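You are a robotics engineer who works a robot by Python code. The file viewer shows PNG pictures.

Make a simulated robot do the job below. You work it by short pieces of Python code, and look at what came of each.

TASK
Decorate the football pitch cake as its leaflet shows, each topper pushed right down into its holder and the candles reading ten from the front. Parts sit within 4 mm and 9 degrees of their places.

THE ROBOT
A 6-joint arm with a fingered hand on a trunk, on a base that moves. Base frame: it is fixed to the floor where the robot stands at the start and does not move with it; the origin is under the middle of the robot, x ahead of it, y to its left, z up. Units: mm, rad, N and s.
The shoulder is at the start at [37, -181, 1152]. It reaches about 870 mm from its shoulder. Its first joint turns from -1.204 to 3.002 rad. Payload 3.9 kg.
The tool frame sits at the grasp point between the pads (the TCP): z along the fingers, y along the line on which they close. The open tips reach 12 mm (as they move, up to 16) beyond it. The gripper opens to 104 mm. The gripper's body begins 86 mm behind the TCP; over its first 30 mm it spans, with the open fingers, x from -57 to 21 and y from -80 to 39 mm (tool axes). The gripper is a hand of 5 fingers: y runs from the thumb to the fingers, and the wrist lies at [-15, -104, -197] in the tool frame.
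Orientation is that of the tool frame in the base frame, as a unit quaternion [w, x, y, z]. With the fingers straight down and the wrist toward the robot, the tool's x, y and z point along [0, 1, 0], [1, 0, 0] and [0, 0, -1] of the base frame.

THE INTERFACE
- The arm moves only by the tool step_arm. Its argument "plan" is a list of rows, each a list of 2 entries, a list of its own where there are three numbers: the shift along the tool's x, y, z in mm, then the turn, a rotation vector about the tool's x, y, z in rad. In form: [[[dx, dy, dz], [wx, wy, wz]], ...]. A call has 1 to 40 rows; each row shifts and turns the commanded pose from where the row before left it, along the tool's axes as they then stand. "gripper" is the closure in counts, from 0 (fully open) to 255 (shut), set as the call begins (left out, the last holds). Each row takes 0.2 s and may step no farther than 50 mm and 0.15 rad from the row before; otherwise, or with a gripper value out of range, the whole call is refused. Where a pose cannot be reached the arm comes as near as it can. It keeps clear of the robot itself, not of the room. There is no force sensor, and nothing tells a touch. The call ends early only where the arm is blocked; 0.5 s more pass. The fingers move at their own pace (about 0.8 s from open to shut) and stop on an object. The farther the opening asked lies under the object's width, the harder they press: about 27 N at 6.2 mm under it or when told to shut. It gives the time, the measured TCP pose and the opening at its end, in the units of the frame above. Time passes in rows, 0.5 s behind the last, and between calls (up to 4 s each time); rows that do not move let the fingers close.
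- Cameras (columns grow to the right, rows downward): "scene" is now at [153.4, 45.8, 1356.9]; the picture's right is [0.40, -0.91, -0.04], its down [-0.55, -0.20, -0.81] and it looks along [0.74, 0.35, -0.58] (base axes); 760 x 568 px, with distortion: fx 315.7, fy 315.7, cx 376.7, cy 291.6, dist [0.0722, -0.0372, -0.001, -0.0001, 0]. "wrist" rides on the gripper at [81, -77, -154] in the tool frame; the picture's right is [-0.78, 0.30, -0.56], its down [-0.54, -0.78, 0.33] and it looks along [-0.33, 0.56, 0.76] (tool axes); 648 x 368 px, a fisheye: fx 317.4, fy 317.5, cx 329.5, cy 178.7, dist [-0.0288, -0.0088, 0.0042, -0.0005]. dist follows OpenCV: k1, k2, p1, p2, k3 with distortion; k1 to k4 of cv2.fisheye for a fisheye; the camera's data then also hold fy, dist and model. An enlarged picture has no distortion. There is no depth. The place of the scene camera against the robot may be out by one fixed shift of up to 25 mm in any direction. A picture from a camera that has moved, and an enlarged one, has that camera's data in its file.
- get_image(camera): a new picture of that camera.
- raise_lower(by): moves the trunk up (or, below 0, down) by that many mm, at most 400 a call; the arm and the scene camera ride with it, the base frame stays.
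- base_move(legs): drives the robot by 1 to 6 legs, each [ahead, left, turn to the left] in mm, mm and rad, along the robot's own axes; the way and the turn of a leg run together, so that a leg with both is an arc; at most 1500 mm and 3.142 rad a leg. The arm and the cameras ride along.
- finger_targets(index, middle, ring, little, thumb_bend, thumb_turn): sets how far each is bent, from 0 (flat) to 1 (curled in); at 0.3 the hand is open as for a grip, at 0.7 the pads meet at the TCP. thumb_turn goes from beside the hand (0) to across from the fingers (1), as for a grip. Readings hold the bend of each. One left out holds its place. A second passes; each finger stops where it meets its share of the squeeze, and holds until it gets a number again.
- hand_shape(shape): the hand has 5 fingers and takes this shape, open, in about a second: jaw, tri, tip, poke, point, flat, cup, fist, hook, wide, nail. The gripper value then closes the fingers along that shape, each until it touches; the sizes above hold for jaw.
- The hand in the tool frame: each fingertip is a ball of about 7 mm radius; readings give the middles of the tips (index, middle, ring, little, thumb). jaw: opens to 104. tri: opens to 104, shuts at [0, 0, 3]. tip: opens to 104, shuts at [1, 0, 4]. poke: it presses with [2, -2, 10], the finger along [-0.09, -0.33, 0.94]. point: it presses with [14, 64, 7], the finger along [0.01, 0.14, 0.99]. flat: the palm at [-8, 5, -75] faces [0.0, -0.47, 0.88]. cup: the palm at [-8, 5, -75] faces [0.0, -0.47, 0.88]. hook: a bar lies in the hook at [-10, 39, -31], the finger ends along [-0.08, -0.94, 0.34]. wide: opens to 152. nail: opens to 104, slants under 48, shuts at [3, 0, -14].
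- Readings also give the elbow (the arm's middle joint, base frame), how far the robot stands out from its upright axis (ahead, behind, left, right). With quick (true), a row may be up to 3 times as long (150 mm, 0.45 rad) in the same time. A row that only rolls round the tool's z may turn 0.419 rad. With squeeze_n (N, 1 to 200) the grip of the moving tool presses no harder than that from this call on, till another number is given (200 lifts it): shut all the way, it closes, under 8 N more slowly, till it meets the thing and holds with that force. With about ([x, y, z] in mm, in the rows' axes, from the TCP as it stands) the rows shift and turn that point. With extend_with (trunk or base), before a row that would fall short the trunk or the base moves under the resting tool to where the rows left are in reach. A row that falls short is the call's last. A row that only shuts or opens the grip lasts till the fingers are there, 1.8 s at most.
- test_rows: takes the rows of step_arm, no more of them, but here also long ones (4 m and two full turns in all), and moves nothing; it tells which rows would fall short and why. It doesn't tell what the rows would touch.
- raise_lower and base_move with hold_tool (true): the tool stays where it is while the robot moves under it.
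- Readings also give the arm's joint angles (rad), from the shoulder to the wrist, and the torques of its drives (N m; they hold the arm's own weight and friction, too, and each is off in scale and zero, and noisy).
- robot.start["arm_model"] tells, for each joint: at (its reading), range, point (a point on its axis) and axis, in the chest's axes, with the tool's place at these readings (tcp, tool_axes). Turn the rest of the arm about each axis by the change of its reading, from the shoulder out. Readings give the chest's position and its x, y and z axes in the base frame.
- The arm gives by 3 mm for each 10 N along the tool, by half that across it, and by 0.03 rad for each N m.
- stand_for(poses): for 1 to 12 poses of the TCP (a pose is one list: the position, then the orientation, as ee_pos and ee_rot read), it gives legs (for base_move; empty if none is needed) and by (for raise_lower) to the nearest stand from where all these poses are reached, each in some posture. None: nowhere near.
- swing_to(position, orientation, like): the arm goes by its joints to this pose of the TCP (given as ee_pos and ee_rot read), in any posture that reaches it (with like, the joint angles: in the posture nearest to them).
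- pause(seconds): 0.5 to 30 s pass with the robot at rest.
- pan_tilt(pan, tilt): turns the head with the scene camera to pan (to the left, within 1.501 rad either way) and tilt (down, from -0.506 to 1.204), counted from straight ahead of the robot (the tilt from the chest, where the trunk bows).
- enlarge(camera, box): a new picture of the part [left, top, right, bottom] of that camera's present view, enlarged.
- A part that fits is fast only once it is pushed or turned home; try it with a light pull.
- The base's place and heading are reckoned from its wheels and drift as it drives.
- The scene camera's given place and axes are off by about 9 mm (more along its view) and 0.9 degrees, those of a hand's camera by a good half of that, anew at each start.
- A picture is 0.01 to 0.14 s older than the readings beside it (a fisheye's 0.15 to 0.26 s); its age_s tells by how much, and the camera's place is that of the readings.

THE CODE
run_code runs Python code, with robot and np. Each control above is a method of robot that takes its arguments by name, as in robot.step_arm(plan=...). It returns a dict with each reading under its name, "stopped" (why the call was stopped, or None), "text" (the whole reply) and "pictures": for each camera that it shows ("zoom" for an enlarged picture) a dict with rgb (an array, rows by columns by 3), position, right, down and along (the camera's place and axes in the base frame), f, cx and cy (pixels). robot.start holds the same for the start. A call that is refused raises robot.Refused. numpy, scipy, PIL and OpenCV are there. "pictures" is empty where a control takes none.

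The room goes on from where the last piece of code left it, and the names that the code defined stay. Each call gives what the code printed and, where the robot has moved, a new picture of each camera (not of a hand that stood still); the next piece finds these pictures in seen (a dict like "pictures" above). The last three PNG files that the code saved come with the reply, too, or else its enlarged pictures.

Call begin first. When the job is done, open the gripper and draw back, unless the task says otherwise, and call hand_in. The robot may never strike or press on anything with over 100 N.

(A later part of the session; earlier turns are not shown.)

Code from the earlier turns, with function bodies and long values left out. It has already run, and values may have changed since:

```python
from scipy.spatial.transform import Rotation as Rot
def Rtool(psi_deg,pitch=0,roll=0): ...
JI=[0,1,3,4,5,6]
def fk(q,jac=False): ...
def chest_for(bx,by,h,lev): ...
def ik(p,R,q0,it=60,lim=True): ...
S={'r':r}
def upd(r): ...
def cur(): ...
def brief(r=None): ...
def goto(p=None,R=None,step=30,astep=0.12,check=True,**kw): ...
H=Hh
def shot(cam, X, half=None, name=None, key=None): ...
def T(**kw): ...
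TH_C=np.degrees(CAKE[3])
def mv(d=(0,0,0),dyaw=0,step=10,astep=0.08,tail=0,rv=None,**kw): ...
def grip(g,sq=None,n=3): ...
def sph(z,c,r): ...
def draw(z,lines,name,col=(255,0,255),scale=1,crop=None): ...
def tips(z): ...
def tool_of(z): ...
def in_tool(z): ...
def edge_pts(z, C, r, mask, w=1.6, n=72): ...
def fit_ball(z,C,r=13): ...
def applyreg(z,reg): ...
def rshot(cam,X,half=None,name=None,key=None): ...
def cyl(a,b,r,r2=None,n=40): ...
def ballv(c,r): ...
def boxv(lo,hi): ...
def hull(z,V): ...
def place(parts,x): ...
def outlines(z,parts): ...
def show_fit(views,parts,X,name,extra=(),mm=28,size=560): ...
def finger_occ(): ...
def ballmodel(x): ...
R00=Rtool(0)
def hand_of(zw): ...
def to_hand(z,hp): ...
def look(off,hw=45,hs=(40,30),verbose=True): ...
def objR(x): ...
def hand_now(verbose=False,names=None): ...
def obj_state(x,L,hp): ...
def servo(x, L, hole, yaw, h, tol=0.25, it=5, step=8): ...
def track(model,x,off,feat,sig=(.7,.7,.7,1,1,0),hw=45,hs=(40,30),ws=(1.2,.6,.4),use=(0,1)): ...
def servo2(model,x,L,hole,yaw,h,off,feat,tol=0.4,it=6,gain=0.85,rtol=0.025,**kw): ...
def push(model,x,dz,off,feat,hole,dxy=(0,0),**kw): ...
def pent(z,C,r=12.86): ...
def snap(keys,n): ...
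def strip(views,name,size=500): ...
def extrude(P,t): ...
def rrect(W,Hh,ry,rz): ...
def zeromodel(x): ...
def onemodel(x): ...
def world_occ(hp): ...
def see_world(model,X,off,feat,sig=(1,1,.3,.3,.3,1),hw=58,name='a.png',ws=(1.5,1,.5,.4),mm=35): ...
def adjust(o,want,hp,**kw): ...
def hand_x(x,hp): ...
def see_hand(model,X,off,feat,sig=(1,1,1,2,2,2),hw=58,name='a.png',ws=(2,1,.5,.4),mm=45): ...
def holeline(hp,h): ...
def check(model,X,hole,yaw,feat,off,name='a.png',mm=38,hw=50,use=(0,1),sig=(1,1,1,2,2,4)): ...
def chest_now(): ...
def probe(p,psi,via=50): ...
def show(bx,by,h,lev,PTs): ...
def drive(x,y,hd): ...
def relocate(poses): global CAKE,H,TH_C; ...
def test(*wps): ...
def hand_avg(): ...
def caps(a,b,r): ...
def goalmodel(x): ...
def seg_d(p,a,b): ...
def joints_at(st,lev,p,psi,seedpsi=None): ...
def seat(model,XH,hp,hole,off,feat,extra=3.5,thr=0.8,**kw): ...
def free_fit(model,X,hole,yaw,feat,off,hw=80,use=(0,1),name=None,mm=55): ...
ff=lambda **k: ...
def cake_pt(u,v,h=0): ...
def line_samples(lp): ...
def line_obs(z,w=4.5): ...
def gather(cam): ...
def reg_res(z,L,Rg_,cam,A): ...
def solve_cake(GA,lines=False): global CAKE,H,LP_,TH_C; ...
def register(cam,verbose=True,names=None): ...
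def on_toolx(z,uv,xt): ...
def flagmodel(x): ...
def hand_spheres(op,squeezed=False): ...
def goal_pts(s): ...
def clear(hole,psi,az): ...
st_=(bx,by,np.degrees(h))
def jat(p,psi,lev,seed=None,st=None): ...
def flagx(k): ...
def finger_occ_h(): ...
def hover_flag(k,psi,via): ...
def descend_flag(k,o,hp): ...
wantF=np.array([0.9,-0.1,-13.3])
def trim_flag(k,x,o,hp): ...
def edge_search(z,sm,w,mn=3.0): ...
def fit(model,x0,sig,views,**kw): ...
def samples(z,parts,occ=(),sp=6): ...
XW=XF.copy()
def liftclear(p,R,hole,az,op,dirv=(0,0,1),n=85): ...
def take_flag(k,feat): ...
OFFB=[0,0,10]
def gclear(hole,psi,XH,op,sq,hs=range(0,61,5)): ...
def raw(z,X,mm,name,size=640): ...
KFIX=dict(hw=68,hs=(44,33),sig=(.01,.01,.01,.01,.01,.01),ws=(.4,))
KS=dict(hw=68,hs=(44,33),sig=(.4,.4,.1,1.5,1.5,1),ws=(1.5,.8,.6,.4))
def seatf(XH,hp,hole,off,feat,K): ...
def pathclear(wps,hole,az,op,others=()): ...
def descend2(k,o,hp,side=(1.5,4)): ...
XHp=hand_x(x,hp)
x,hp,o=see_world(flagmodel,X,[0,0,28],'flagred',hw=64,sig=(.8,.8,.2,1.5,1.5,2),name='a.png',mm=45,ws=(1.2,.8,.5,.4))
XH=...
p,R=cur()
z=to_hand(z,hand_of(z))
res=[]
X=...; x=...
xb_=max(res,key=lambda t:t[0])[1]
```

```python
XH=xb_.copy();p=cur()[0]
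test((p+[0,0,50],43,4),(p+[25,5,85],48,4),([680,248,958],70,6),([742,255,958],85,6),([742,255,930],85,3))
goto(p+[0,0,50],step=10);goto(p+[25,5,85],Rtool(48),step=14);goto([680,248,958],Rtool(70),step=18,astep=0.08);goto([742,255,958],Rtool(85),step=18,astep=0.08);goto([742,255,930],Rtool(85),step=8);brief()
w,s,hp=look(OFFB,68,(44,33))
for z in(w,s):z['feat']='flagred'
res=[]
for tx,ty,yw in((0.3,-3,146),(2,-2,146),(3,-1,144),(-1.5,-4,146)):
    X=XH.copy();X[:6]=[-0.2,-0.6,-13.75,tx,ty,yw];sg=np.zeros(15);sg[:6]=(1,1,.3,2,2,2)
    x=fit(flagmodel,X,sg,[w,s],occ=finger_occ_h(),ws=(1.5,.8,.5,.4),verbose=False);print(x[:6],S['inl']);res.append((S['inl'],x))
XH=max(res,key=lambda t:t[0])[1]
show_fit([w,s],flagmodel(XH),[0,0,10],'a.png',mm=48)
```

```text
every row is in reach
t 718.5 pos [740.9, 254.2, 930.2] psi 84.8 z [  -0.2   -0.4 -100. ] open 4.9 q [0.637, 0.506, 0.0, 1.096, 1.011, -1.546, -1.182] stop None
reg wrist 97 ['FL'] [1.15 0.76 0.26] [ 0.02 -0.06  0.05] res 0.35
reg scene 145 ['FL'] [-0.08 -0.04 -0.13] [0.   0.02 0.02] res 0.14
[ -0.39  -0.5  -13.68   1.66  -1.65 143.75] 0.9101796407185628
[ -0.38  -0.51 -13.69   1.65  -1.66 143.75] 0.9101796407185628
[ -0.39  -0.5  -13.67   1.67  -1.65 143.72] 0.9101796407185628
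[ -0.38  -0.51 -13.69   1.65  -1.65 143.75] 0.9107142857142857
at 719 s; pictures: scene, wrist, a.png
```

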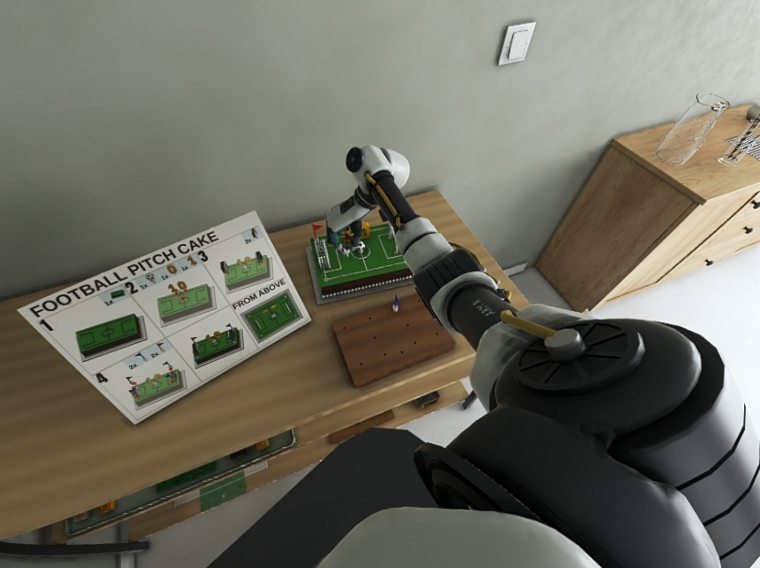

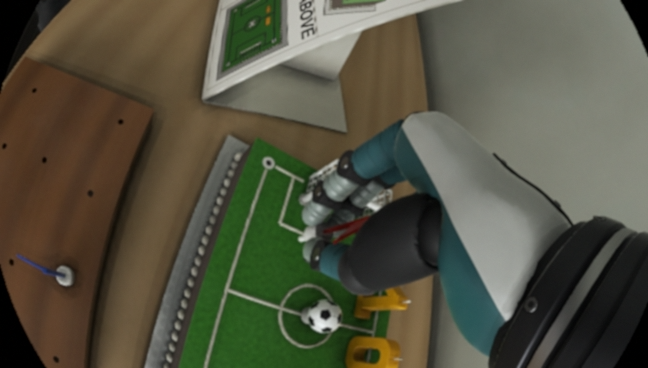

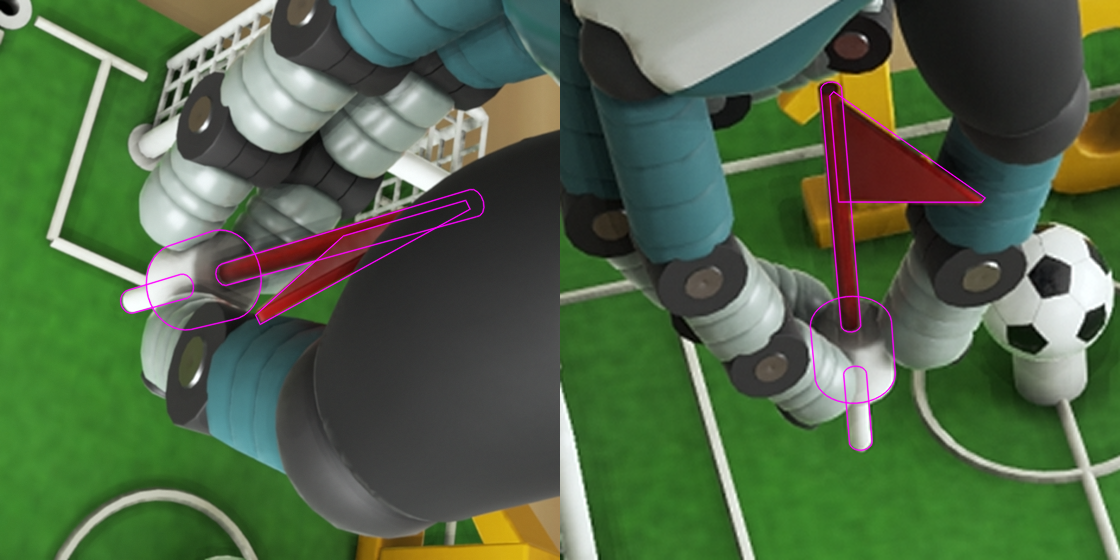

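```python
psiP=127
Rh=Rot.from_euler('z',psiP+XH[5],degrees=True).as_matrix()@objR(XH).T   # hand frame that makes flag upright
RP=Rh@R00;pP=H['FL']-Rh@XH[:3];print(pP,RP[:,2])
def jatR(p,R,psi,lev):
    C,A=chest_for(*st_,lev);q=np.array([0,0.4,0,1.8,np.clip(np.radians(psi-25)*0.6,-.6,1.1),-1.3,np.clip(-np.radians(psi-35),-1.5,1.6)])
    q,e=ik(A.T@(np.array(p,float)-C),A.T@R,q);return '%s e%.0f s%.0f'%(q[JI],e,np.linalg.svd(fk(q,True)[2],compute_uv=False)[-1])
for lev in(190,130,100):print(lev,[jatR(pP+[0,0,h],RP,psiP,lev) for h in(-4,25,45)])
print(gclear(H['FL'],psiP,XH,0,True),gclear(H['FL'],psiP,XH,4,False))
Rz=Rot.from_euler('z',psiP,degrees=True).as_matrix();best=[]
for a in(-2,0,2,4):
  for b in(0,-4,-8,-12,-16):
    for dps in(0,-6,-12):
        d=Rz@np.array([a,b,0.])
        c=pathclear([(pP+[0,0,12],psiP),(pP+d+[0,0,26],psiP),(pP+d+[0,0,45],psiP+dps),(pP+d+[0,0,70],psiP+dps)],H['FL'],TH_C-90,6.5);best.append((c.min().round(1),a,b,dps,c.min(0).round(1)))
for b in sorted(best,key=lambda t:-t[0])[:14]:print(b)
```

```text
[710.36 323.5  869.75] [ 0.04 -0.01 -1.  ]
190 ['[ 1.16  0.26  0.03  0.66 -1.47 -2.19] e13 s23', '[ 1.02  0.27  0.37  0.71 -1.66 -2.04] e0 s4', '[ 0.91  0.29  0.64  0.76 -1.78 -1.92] e0 s26']
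130 ['[ 0.87  0.3   0.79  0.8  -1.85 -1.85] e0 s38', '[ 0.86  0.32  0.91  0.84 -1.93 -1.77] e0 s47', '[ 0.86  0.33  0.98  0.86 -1.97 -1.72] e0 s52']
100 ['[ 0.85  0.32  0.94  0.85 -1.94 -1.76] e0 s50', '[ 0.85  0.33  1.03  0.89 -2.   -1.69] e0 s55', '[ 0.86  0.34  1.08  0.91 -2.01 -1.65] e11 s59']
[ 8.37  9.58 10.82 12.1  13.4  14.83 17.   19.47 22.04 24.69 27.42 30.21 33.06] [ 7.4   8.46  9.56 10.7  11.87 13.38 15.51 17.79 20.2  22.72 25.33 28.03 31.03]
(np.float64(6.7), -2, -4, 0, array([9.2, 6.7]))
(np.float64(6.7), 0, -8, 0, array([6.7, 6.7]))
(np.float64(6.7), 0, -8, -6, array([6.7, 6.7]))
(np.float64(6.7), 2, -8, 0, array([7.4, 6.7]))
(np.float64(6.5), 4, -8, 0, array([7.9, 6.5]))
(np.float64(6.0), -2, -8, 0, array([6. , 6.7]))
(np.float64(6.0), -2, -8, -6, array([6. , 6.7]))
(np.float64(6.0), -2, -8, -12, array([6. , 6.3]))
(np.float64(5.9), 2, -8, -6, array([7.4, 5.9]))
(np.float64(5.6), 0, -4, 0, array([9.5, 5.6]))
(np.float64(5.5), 4, -12, 0, array([5.5, 6.7]))
(np.float64(5.5), 4, -12, -6, array([5.5, 6.7]))
(np.float64(5.5), 4, -12, -12, array([5.5, 6.1]))
(np.float64(5.1), 0, -8, -12, array([6.7, 5.1]))
at 719 s; pictures: none, as the robot has not moved
```

```python
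goto(cur()[0]+[0,0,22],step=8)
r=upd(robot.raise_lower(by=-60,hold_tool=True));brief()
R1=Rot.from_euler('z',-17,degrees=True).as_matrix()@RP
test((pP+[0,0,80],R1,6),(pP+[0,0,60],Rot.from_euler('z',-7,degrees=True).as_matrix()@RP,3),(pP+[0,0,38],RP,3),(pP+[0,0,-4],RP,4))
goto(pP+[0,0,80],R1,step=14,astep=0.07);goto(pP+[0,0,60],Rot.from_euler('z',-7,degrees=True).as_matrix()@RP,step=7,astep=0.06);goto(pP+[0,0,38],RP,step=6,astep=0.05);brief()
KR=dict(hw=68,hs=(44,33),sig=(.4,.4,.1,1,1,1),ws=(1.2,.8,.6,.4))
X1,w,s,hp=track(flagmodel,XH,OFFB,'flagred',**KR);o,Ro,tip=obj_state(X1,17.6,hp);print(X1[:6],'tip',tip-H['FL'],'axis',Ro[:2,2]*57.3,S['inl'])
show_fit([w,s],flagmodel(X1),[0,0,0],'a.png',mm=48,extra=[holeline(hp,H['FL'])])
```

```text
t 721.7 pos [740.9, 255.5, 952.4] psi 85.1 z [  -0.2    0.4 -100. ] open 5.0 q [0.665, 0.578, 0.0, 1.309, 1.087, -1.686, -1.009] stop None
every row is in reach
t 725.9 pos [710.5, 325.5, 907.1] psi 127.3 z [  4.2  -0.7 -99.9] open 3.4 q [0.869, 0.312, 0.0, 0.937, 0.834, -1.953, -1.751] stop None
[ -0.56  -0.69 -13.71  -1.15  -1.77 145.95] tip [-0.73  2.21 19.84] axis [-2.36 -1.54] 0.9830508474576272
at 726 s; pictures: scene, wrist, a.png
```

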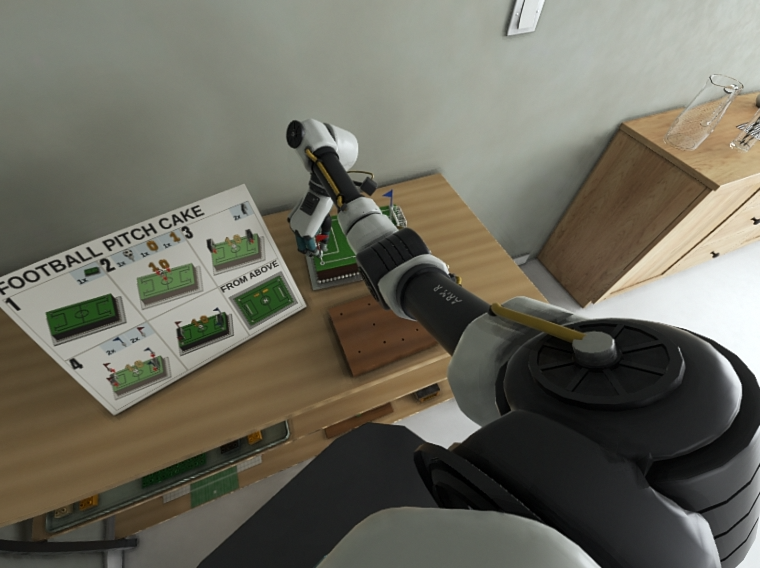

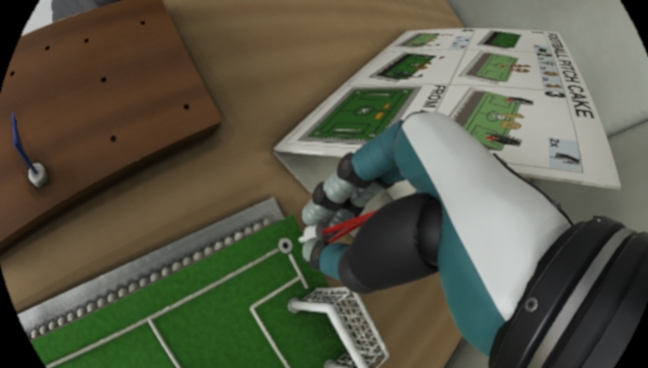

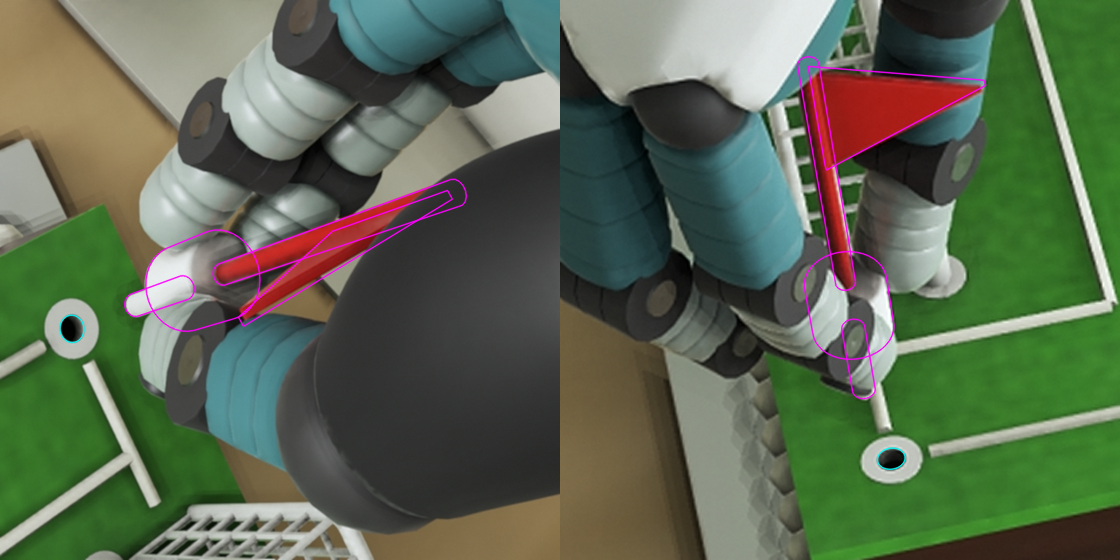

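```python
sg=np.zeros(15);sg[:6]=(.7,.7,.15,2,2,2)
for yw in(143,146):
    X=X1.copy();X[5]=yw;x=fit(flagmodel,X,sg,[w,s],occ=finger_occ_h(),ws=(1.2,.8,.5,.4),verbose=False);print(x[:6],S['inl'])
XH=x
ok,XH,w,s,hp=servo2(flagmodel,XH,17.6,H['FL'],TH_C-90,7,OFFB,'flagred',tol=1.2,it=2,rtol=0.06,**KR);brief()
show_fit([w,s],flagmodel(XH),[0,0,5],'a.png',mm=48,extra=[holeline(hp,H['FL'])])
show_fit([w,s],flagmodel(XH),[0,0,-22],'b.png',mm=20,extra=[holeline(hp,H['FL'])])
```

```text
[ -0.54  -0.75 -13.83  -1.24  -1.8  144.9 ] 1.0
[ -0.54  -0.75 -13.84  -1.24  -1.8  144.91] 0.9932432432432432
 tip err [  0.49  -2.31 -12.83] rot err [-1.65  2.45 -0.89] x [ -0.53  -0.75 -13.89  -1.27  -1.83 144.95]
 tip err [-1.04 -0.73 -0.02] rot err [ 0.67 -0.14  0.33] x [ -0.3   -1.32 -13.86  -0.97  -1.15 144.65]
 tip err [0.33 0.08 0.26] rot err [ 0.61 -0.13  0.32] x [ -0.21  -1.35 -13.89  -1.02  -1.23 144.67]
t 730.0 pos [711.5, 323.2, 894.8] psi 126.4 z [ -0.1  -3.6 -99.9] open 3.5 q [0.941, 0.297, 0.0, 0.759, 0.775, -1.916, -1.794] stop None
at 730 s; pictures: scene, wrist, a.png, b.png
```

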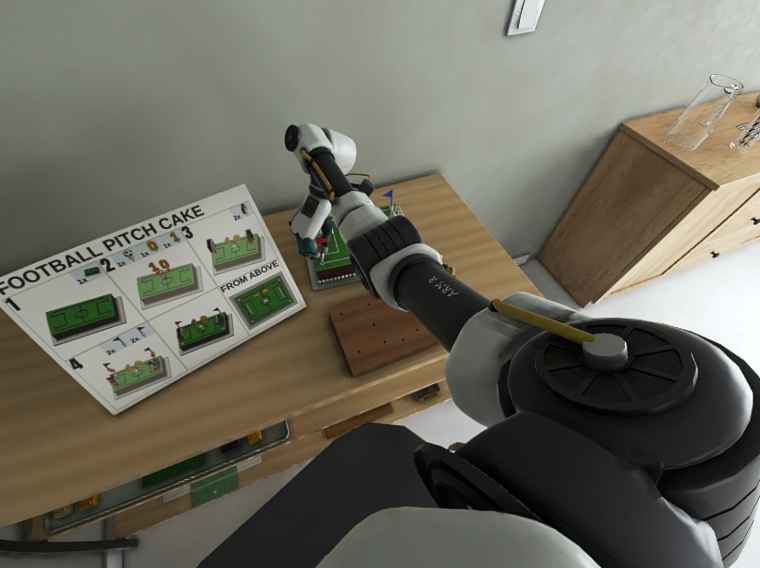

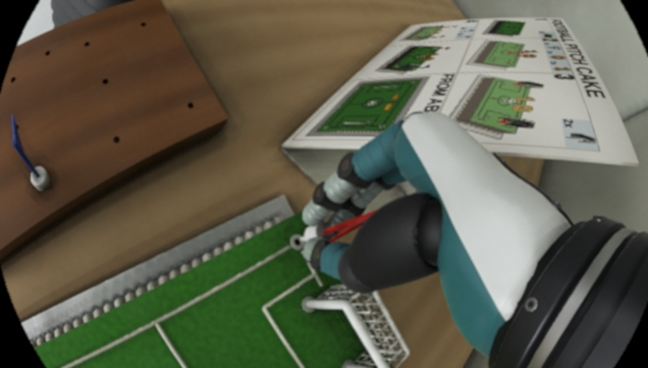

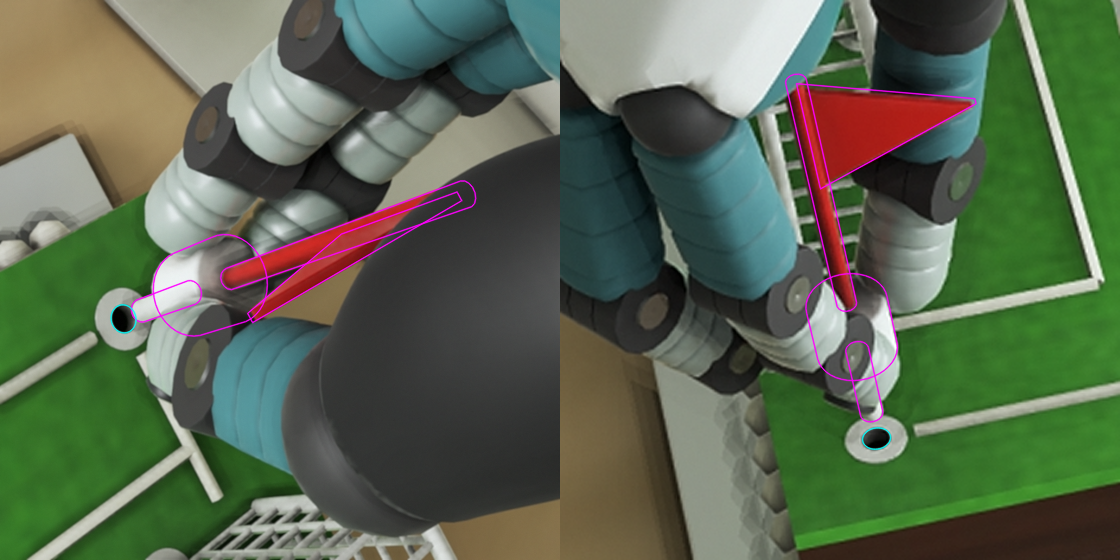

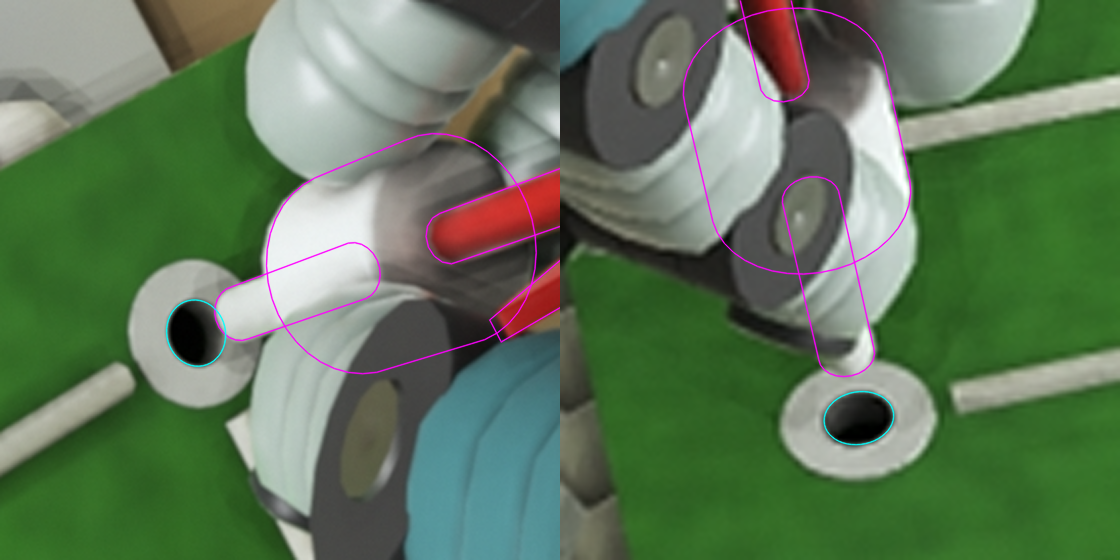

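```python
XH[:6]=[-0.38,-1.05,-13.86,-1.1,-1.5,144.7]
ok,XH,w,s,hp=servo2(flagmodel,XH,17.6,H['FL'],TH_C-90,2.0,OFFB,'flagred',tol=0.5,it=8,gain=0.6,rtol=0.06,**KFIX);print(ok)
show_fit([w,s],flagmodel(XH),[0,0,-22],'a.png',mm=20,extra=[holeline(hp,H['FL'])])
if ok:
    e=H['FL']-obj_state(XH,17.6,hp)[2];mv([e[0]*.5,e[1]*.5,-6],step=1.5,tail=1);XH[14]=9
    XH,w,s,hp=track(flagmodel,XH,OFFB,'flagred',**KS);o,Ro,tip=obj_state(XH,17.6,hp);print(XH[:6],'base',o-H['FL'],'tip',tip-H['FL'],'axis',Ro[:2,2]*57.3,S['r']['joint torques'])
    show_fit([w,s],flagmodel(XH),[0,0,-18],'b.png',mm=20,extra=[holeline(hp,H['FL'])])
    show_fit([w,s],flagmodel(XH),[0,0,10],'c.png',mm=48,extra=[holeline(hp,H['FL'])])
```

```text
tip err [ 0.36  0.25 -4.89] rot err [ 0.34 -0.22  0.28] x [ -0.38  -1.06 -13.86  -1.1   -1.5  144.7 ]
 tip err [-0.7   1.03  0.19] rot err [ 0.36 -0.12  0.29] x [ -0.37  -1.07 -13.85  -1.1   -1.49 144.7 ]
 tip err [0.26 0.48 0.3 ] rot err [ 0.32 -0.2   0.3 ] x [ -0.36  -1.07 -13.85  -1.1   -1.49 144.71]
 tip err [0.23 0.52 0.32] rot err [ 0.33 -0.2   0.3 ] x [ -0.36  -1.07 -13.85  -1.1   -1.48 144.71]
 tip err [ 0.14  0.33 -0.6 ] rot err [ 0.24 -0.12  0.27] x [ -0.35  -1.06 -13.85  -1.1   -1.48 144.71]
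True
[ -0.3   -0.45 -13.9    1.12  -0.19 143.65] base [-0.59  0.52 13.89] tip [-0.95 -0.31 -3.69] axis [1.17 2.69] [19.1, 2.46, -1.17, 7.12, -0.03, -0.32, -0.04]
at 737 s; pictures: scene, wrist, a.png, b.png, c.png
```

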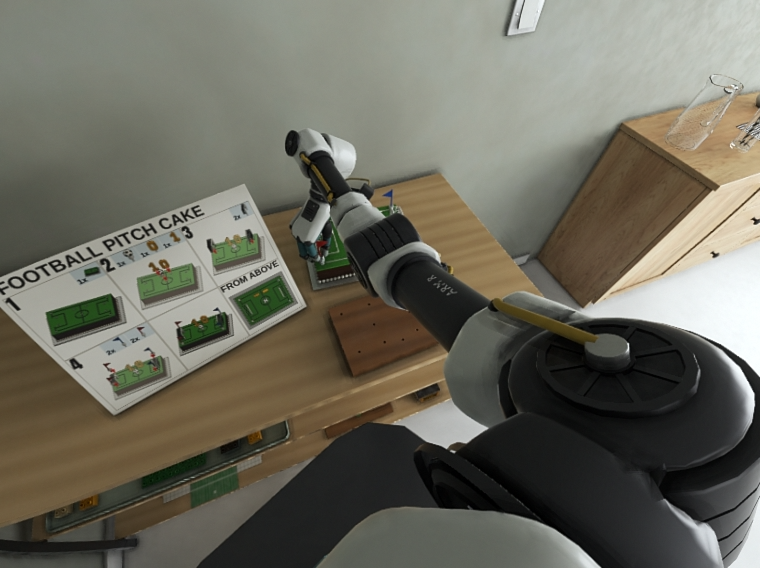

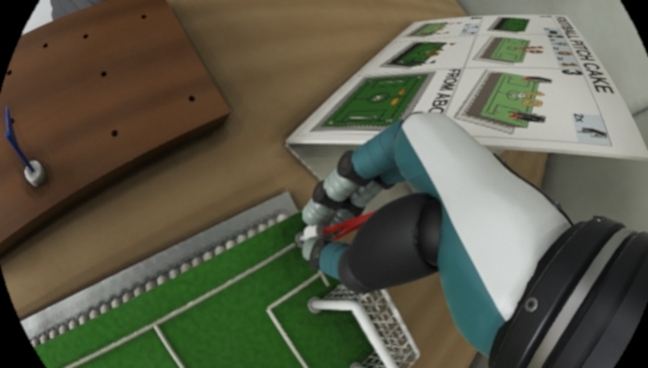

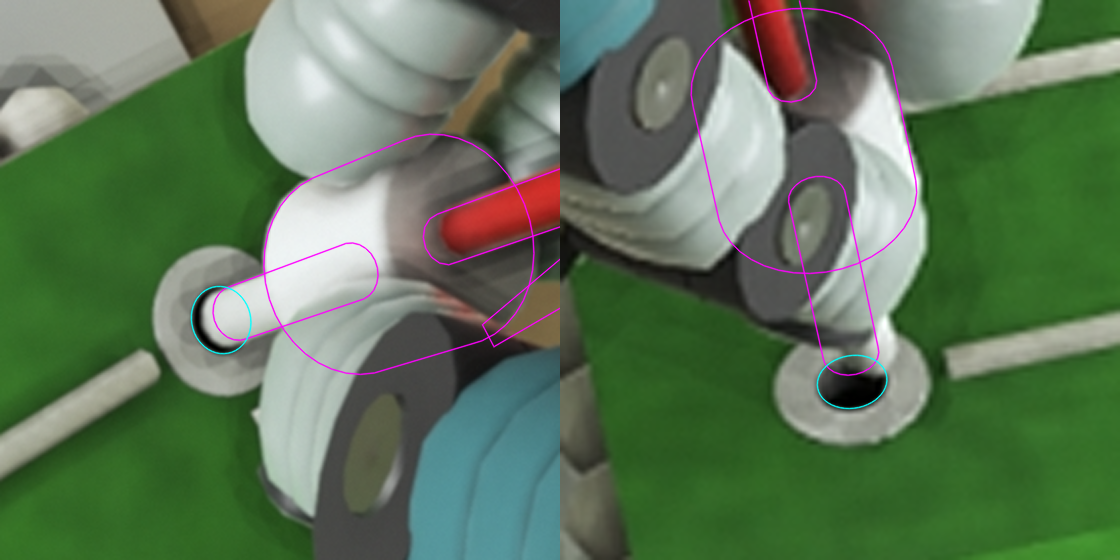

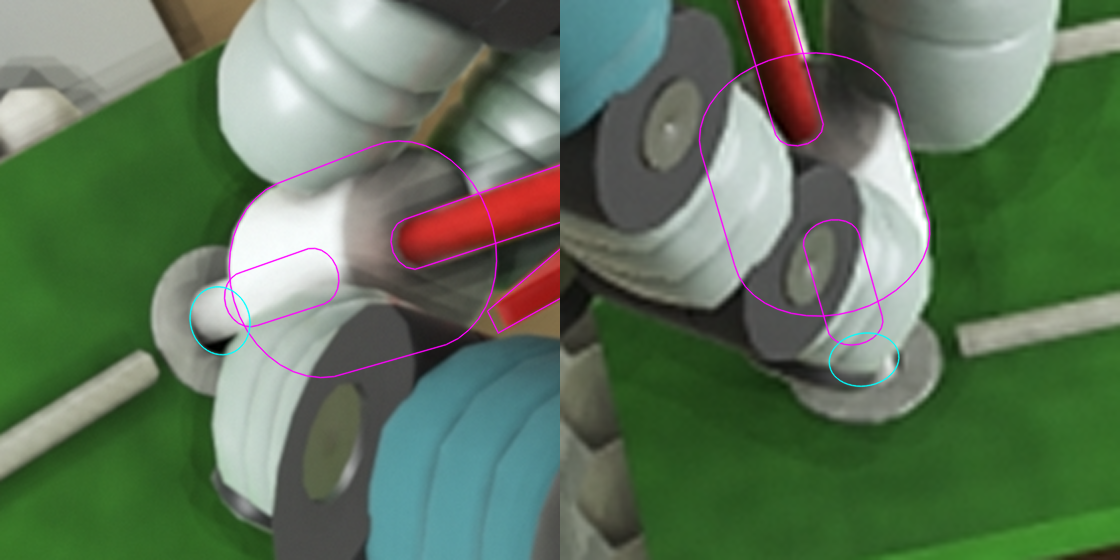

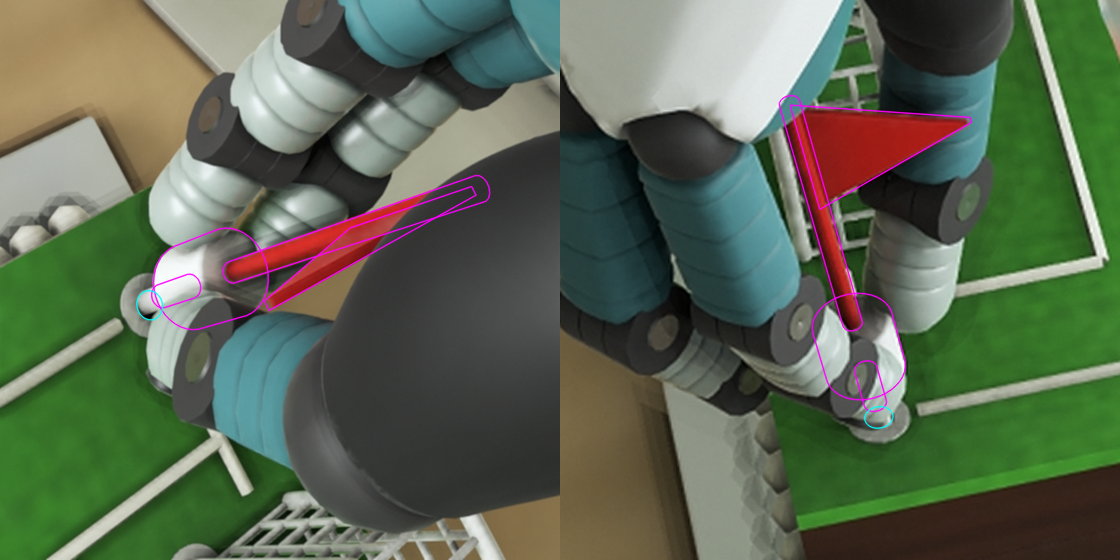

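```python
rv=np.radians([2.69,-1.17,0])*0.7;dR=Rot.from_rotvec(rv).as_matrix();c=o+Ro[:,2]*(-(o[2]-H['FL'][2]))
print('pin at rim',c-H['FL'])
e=(H['FL']-c)*0.6;e[2]=-1
mv(e+(c-hp[0])-dR@(c-hp[0]),rv=rv,step=1,tail=1)
XH,w,s,hp=track(flagmodel,XH,OFFB,'flagred',**KS);o,Ro,tip=obj_state(XH,17.6,hp);print(XH[:6],'base',o-H['FL'],'tip',tip-H['FL'],'axis',Ro[:2,2]*57.3);brief()
XH,w,s,hp,ok=seatf(XH,hp,H['FL'],OFFB,'flagred',KS);print(ok);brief()
show_fit([w,s],flagmodel(XH),[0,0,10],'c.png',mm=48,extra=[holeline(hp,H['FL'])])
```

```text
pin at rim [-0.88 -0.13  0.02]
[ -0.17  -0.28 -13.86   2.11  -0.77 143.79] base [-0.22  0.09 13.11] tip [-0.67 -0.22 -4.48] axis [1.48 1.01]
t 738.5 pos [712.0, 323.5, 884.1] psi 126.5 z [   1.4   -0.4 -100. ] open 4.3 q [0.923, 0.305, 0.0, 0.752, 0.801, -1.881, -1.827] stop None
cmd -4.5 hand z 877.83 x [ -0.26  -0.22 -13.84   2.52  -0.97 145.83] base [-0.5  -0.4   7.91] axis [1.86 1.  ] yaw -87.7 tq [18.51, 2.75, -1.22, 7.04]
cmd -4.5 hand z 874.05 x [ -0.21  -0.26 -13.91   2.49  -1.14 146.27] base [-0.14  0.25  4.05] axis [1.85 0.8 ] yaw -87.3 tq [18.51, 3.03, -1.34, 6.58]
cmd -4.349603943576358 hand z 870.31 x [ -0.36  -0.41 -13.87   1.55  -0.79 146.37] base [-0.7  -0.03  0.36] axis [1.   0.56] yaw -87.2 tq [18.79, 2.14, -1.33, 6.8]
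cmd -2 hand z 869.60 x [  0.06  -0.74 -13.79   0.04  -0.68 144.96] base [-0.33  0.87 -0.27] axis [-0.28 -0.26] yaw -88.6 tq [17.39, 2.21, -1.09, 6.61]
cmd -2 hand z 869.01 x [  0.12  -0.83 -13.68  -0.05  -1.24 145.14] base [-0.05  1.25 -0.76] axis [-0.01 -0.78] yaw -88.4 tq [16.17, 1.7, -1.33, 5.86]
True
t 746.2 pos [712.2, 322.6, 868.8] psi 126.5 z [   1.6   -0.3 -100. ] open 5.5 q [0.949, 0.297, 0.0, 0.66, 0.777, -1.833, -1.876] stop None
at 746 s; pictures: scene, wrist, c.png
```

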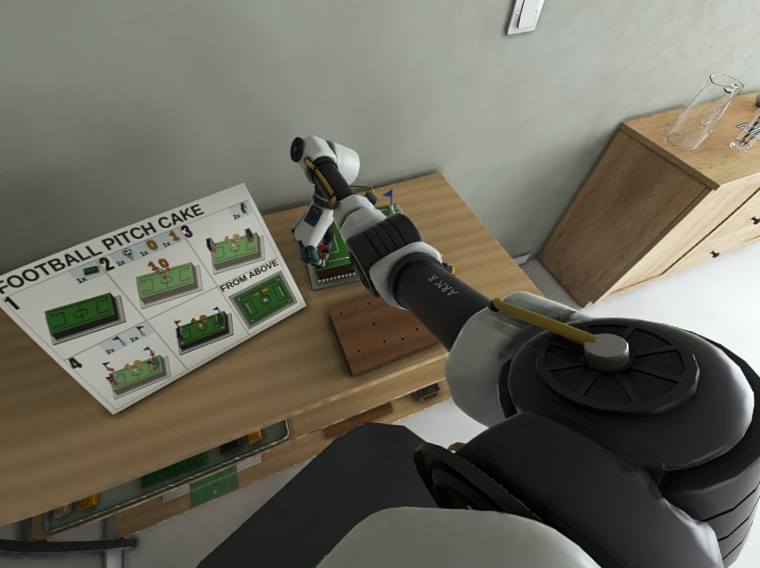

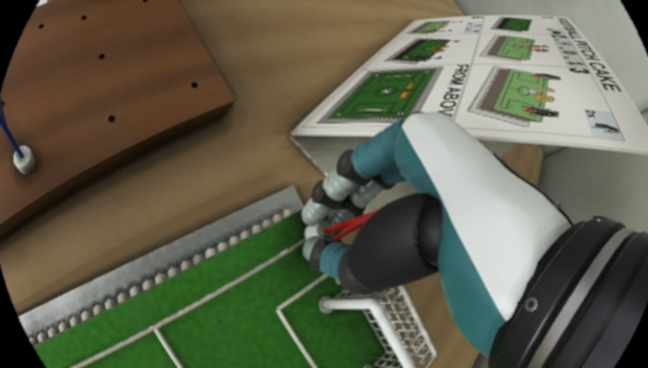

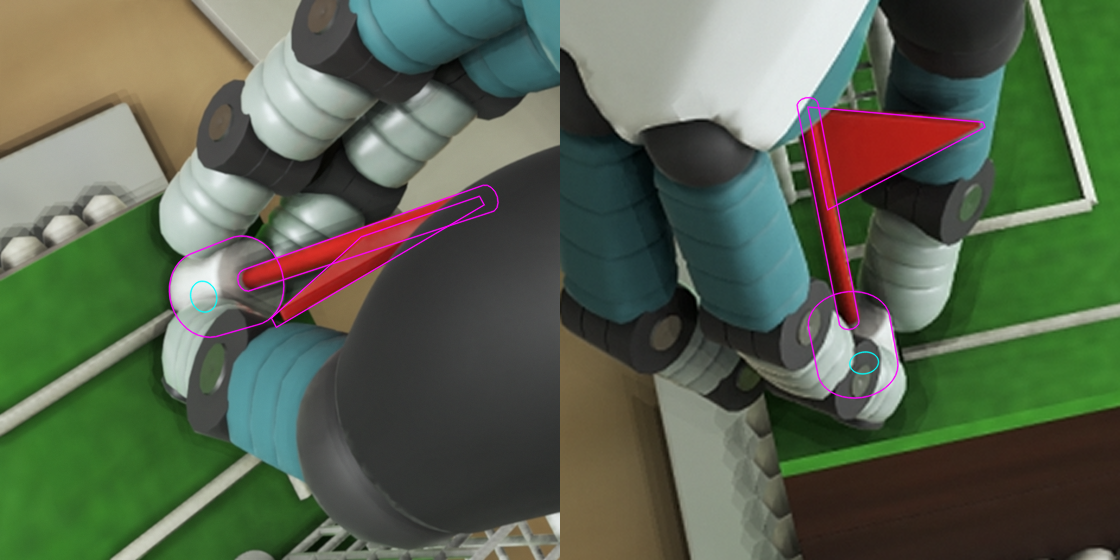

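```python
mv([0,0,2],step=1,tail=1)
grip(203,n=5)
x=check(flagmodel,XW,H['FL'],TH_C-90,'flagred',[0,0,26],hw=62,name='b.png',mm=42)
hp=look(OFFB,68,(44,33),verbose=False)[2];p=hp[0];psi0=np.degrees(np.arctan2(hp[1][1,0],hp[1][0,0]));print(p,psi0,cur()[0])
d=Rot.from_euler('z',psi0,degrees=True).apply([1,-7,0])
print(pathclear([(p,psi0),(p+[0,0,12],psi0),(p+d+[0,0,26],psi0),(p+d+[0,0,45],psi0-2),(p+d+[0,0,70],psi0-8),(p+d+[0,0,95],psi0-18)],H['FL'],x[5],5.3).T)
q,R=cur();Rr=lambda a:Rot.from_euler('z',a,degrees=True).as_matrix()@R
test((q+[0,0,12],R,2),(q+d+[0,0,26],R,3),(q+d+[0,0,45],Rr(-2),3),(q+d+[0,0,70],Rr(-8),3),(q+d+[0,0,95],Rr(-18),3))
```

```text
grip 21.2 [[7.9, 17.8, 4.4], [-8.7, 17.7, 2.3], [-25.6, -8.0, -56.5], [-36.0, -8.3, -64.3], [0.5, -18.6, 2.1]] None
reg wrist 56 [] [-1.03 -0.4   0.06] [-0.03  0.01  0.09] res 0.31
reg scene 29 [] [-0.26  0.11  0.05] [-0.01  0.    0.02] res 0.35
offset [-0.33 -0.02 -0.4 ] tilt [0.51 0.03] yaw err 4.4 inl 0.95
[711.15 323.46 867.97] 126.4636755332304 [714.  322.1 868.3]
[[ 7.    7.86  8.58  9.38  9.38  8.25  7.28  7.01  7.01  9.45 11.98 14.59 17.27 17.27 19.78 22.29 24.96 27.9  31.05 34.37 34.37 37.94 41.61 45.35 49.17 53.03
  56.94]
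 [ 4.23  4.45  4.89  4.63  4.63  6.27  7.74  8.48  8.48  7.46  6.44  6.12  6.    6.    5.7   5.54  6.4   8.16 10.56 12.77 12.77 15.25 18.15 21.33 24.73 28.29
  31.96]]
every row is in reach
at 750 s; pictures: scene, wrist, b.png
```

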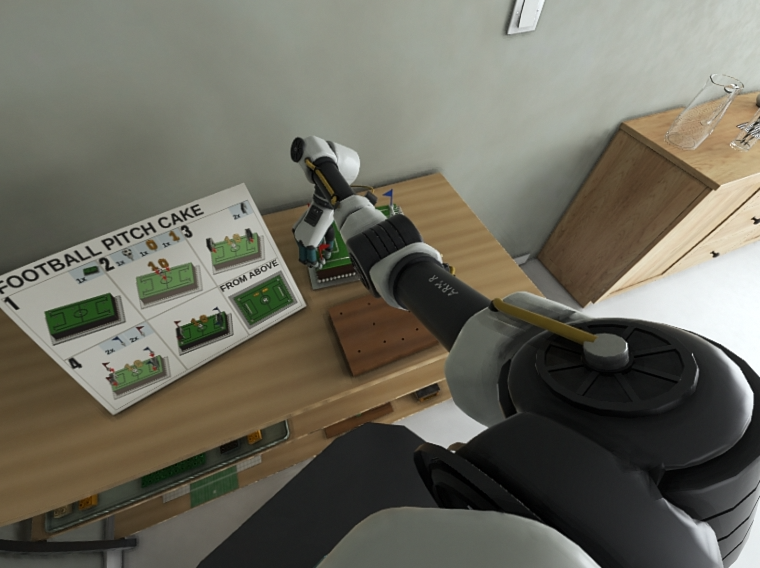

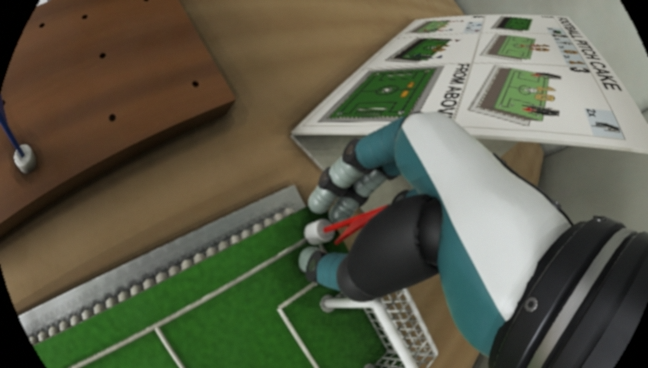

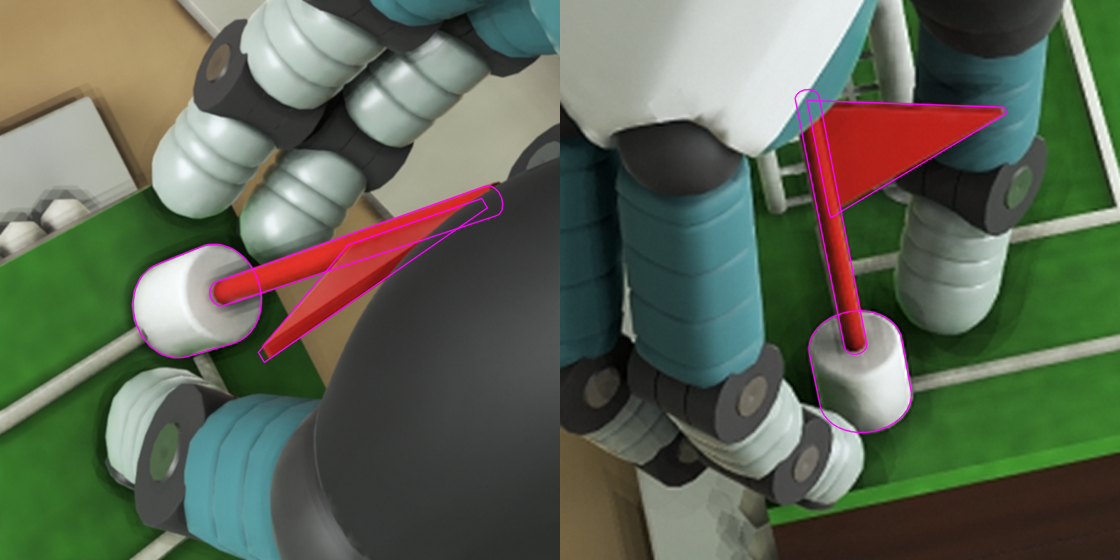

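```python
o=hp[1].T@(x[:3]-hp[0]);print(o)
mv(hp[1]@np.r_[(o-wantF)[:2]*0.6,0.8],tail=1)
grip(255,7,n=6)
X=XH.copy();X[:6]=[0,-0.6,-12.8,0,-0.8,148]
X,w,s,hp=track(flagmodel,X,OFFB,'flagred',hw=68,hs=(44,33),sig=(.7,.7,.5,1.5,1.5,3),ws=(1.5,.8,.6,.4));o,Ro,_=obj_state(X,0,hp);yw=np.degrees(np.arctan2(Ro[1,0],Ro[0,0]));print(X[:6],o-H['FL'],yw-(TH_C-90),S['inl'])
show_fit([w,s],flagmodel(X),[0,0,10],'c.png',mm=48)
```

```text
[  0.07   0.05 -12.28]
grip 4.2 [[8.2, 10.3, 3.8], [-9.3, 10.1, 4.2], [-26.0, -6.0, -64.8], [-36.7, -5.0, -69.9], [0.3, -11.2, 2.6]] None
[  1.14  -0.02 -12.01   0.98  -0.52 148.15] [-0.87  0.51  0.17] 3.2056950199084326 0.8712121212121212
at 753 s; pictures: scene, wrist, c.png
```

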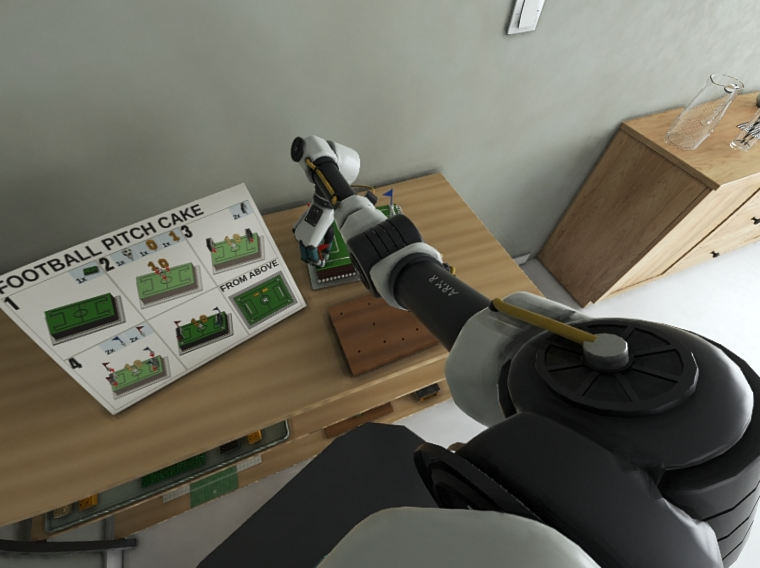

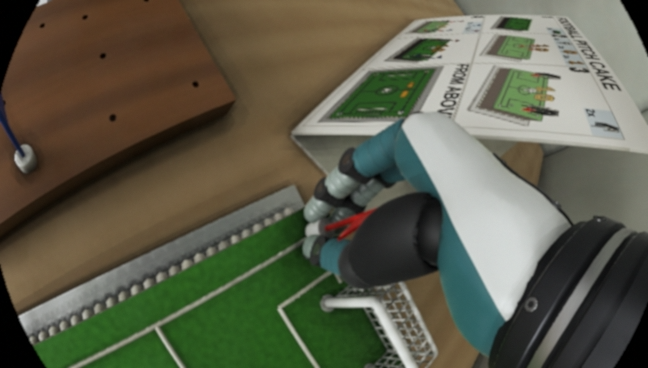

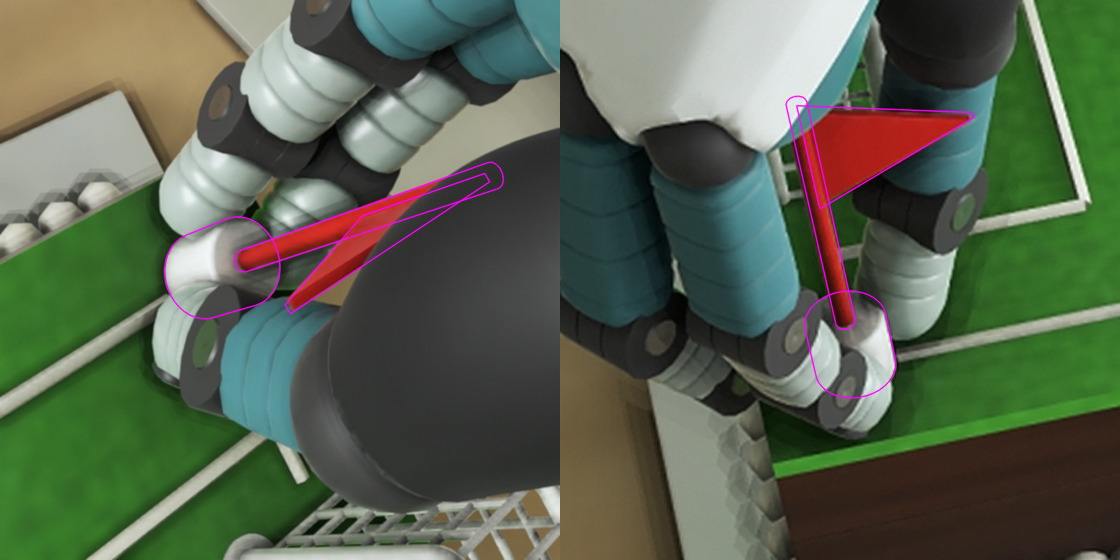

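```python
mv([0,0,0],dyaw=-5.5,astep=0.03,tail=1)
X,w,s,hp=push(flagmodel,X,2.5,OFFB,'flagred',H['FL'],**KS)
mv([0,0,1.5],step=1,tail=1)
grip(203,n=5)
x=check(flagmodel,XW,H['FL'],TH_C-90,'flagred',[0,0,26],hw=62,name='b.png',mm=42)
hp=look(OFFB,68,(44,33),verbose=False)[2];p=hp[0];psi0=np.degrees(np.arctan2(hp[1][1,0],hp[1][0,0]));print(p,psi0,cur()[0])
d=Rot.from_euler('z',psi0,degrees=True).apply([1,-8,0])
print(pathclear([(p,psi0),(p+[0,0,12],psi0),(p+d+[0,0,26],psi0),(p+d+[0,0,45],psi0),(p+d+[0,0,70],psi0-3),(p+d+[0,0,95],psi0-13)],H['FL'],x[5],5.3).T)
q,R=cur();Rr=lambda a:Rot.from_euler('z',a,degrees=True).as_matrix()@R
WP=[(q+[0,0,12],R,2),(q+d+[0,0,26],R,3),(q+d+[0,0,45],R,3),(q+d+[0,0,70],Rr(-3),3),(q+d+[0,0,95],Rr(-13),3)];test(*WP)
```

```text
cmd -2.5 hand z 867.81 x [  1.08  -0.13 -12.02   0.61  -0.47 148.74] base [-0.77  0.69 -0.32] axis [-0.09  0.44] yaw -90.3 tq [16.87, 2.4, -1.28, 6.06]
grip 23.5 [[9.5, 17.1, 3.3], [-9.4, 18.2, 3.9], [-25.2, -7.5, -55.2], [-36.3, -7.7, -62.5], [-0.1, -18.2, 2.8]] None
reg wrist 44 [] [-0.28 -0.7   1.09] [ 0.01 -0.02 -0.07] res 0.33
reg scene 33 [] [-0.03  0.04 -0.03] [-0.01 -0.    0.02] res 0.16
offset [-0.77  0.8  -0.14] tilt [-0.07  0.1 ] yaw err 0.2 inl 0.93
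[710.88 323.53 868.62] 120.98465373271011 [713.6 322.2 868.9]
[[10.35 11.35 12.07 12.76 12.76 11.51 10.38  9.29  8.85  8.85 10.85 13.02 15.32 17.73 17.73 20.03 22.36 25.   27.91 31.03 34.33 34.33 37.95 41.66 45.44 49.29
  53.18 57.11]
 [ 4.07  4.01  3.91  3.76  3.76  5.16  6.62  7.76  8.59  8.59  7.72  6.96  6.88  6.87  6.87  6.77  6.82  7.76  9.38 10.85 13.01 13.01 15.8  18.94 22.22 25.59
  29.13 32.77]]
every row is in reach
at 760 s; pictures: scene, wrist, b.png
```

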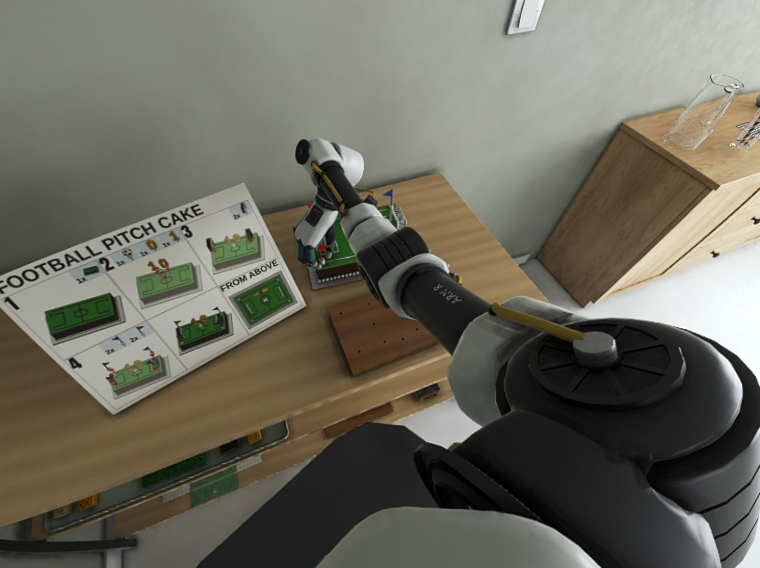

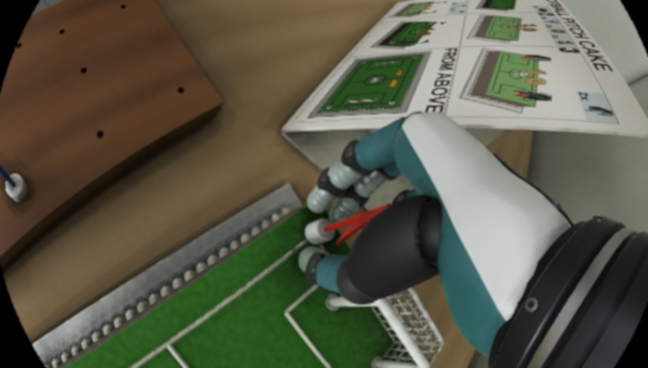

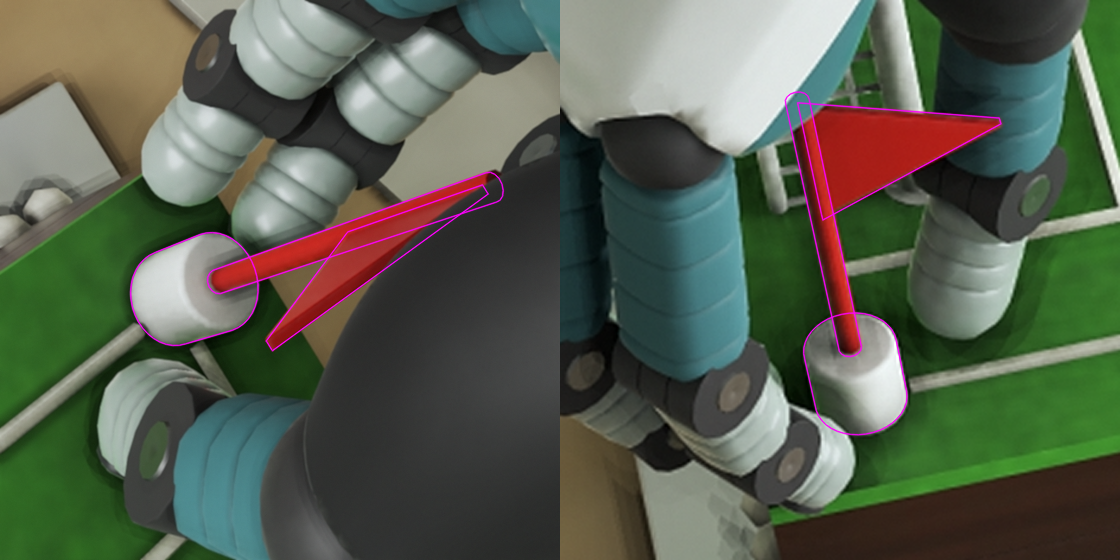

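```python
for (pp,RR,n),st in zip(WP,(3,4,5,7,9)):goto(pp,RR,step=st,astep=0.05)
brief()
xFL=check(flagmodel,XW,H['FL'],TH_C-90,'flagred',[0,0,33],hw=50,mm=42)
```

```text
t 765.8 pos [718.6, 326.3, 964.2] psi 108.5 z [   0.8   -1.1 -100. ] open 23.4 q [0.827, 0.38, 0.0, 1.187, 0.967, -1.927, -1.304] stop None
reg wrist 81 [] [0.27 1.24 0.6 ] [ 0.03 -0.04  0.08] res 0.31
reg scene 85 [] [-0.05 -0.05 -0.11] [-0.01  0.02  0.03] res 0.21
offset [-0.72  0.84 -0.33] tilt [-0.11  0.16] yaw err 0.0 inl 0.98
at 766 s; pictures: scene, wrist, a.png
```

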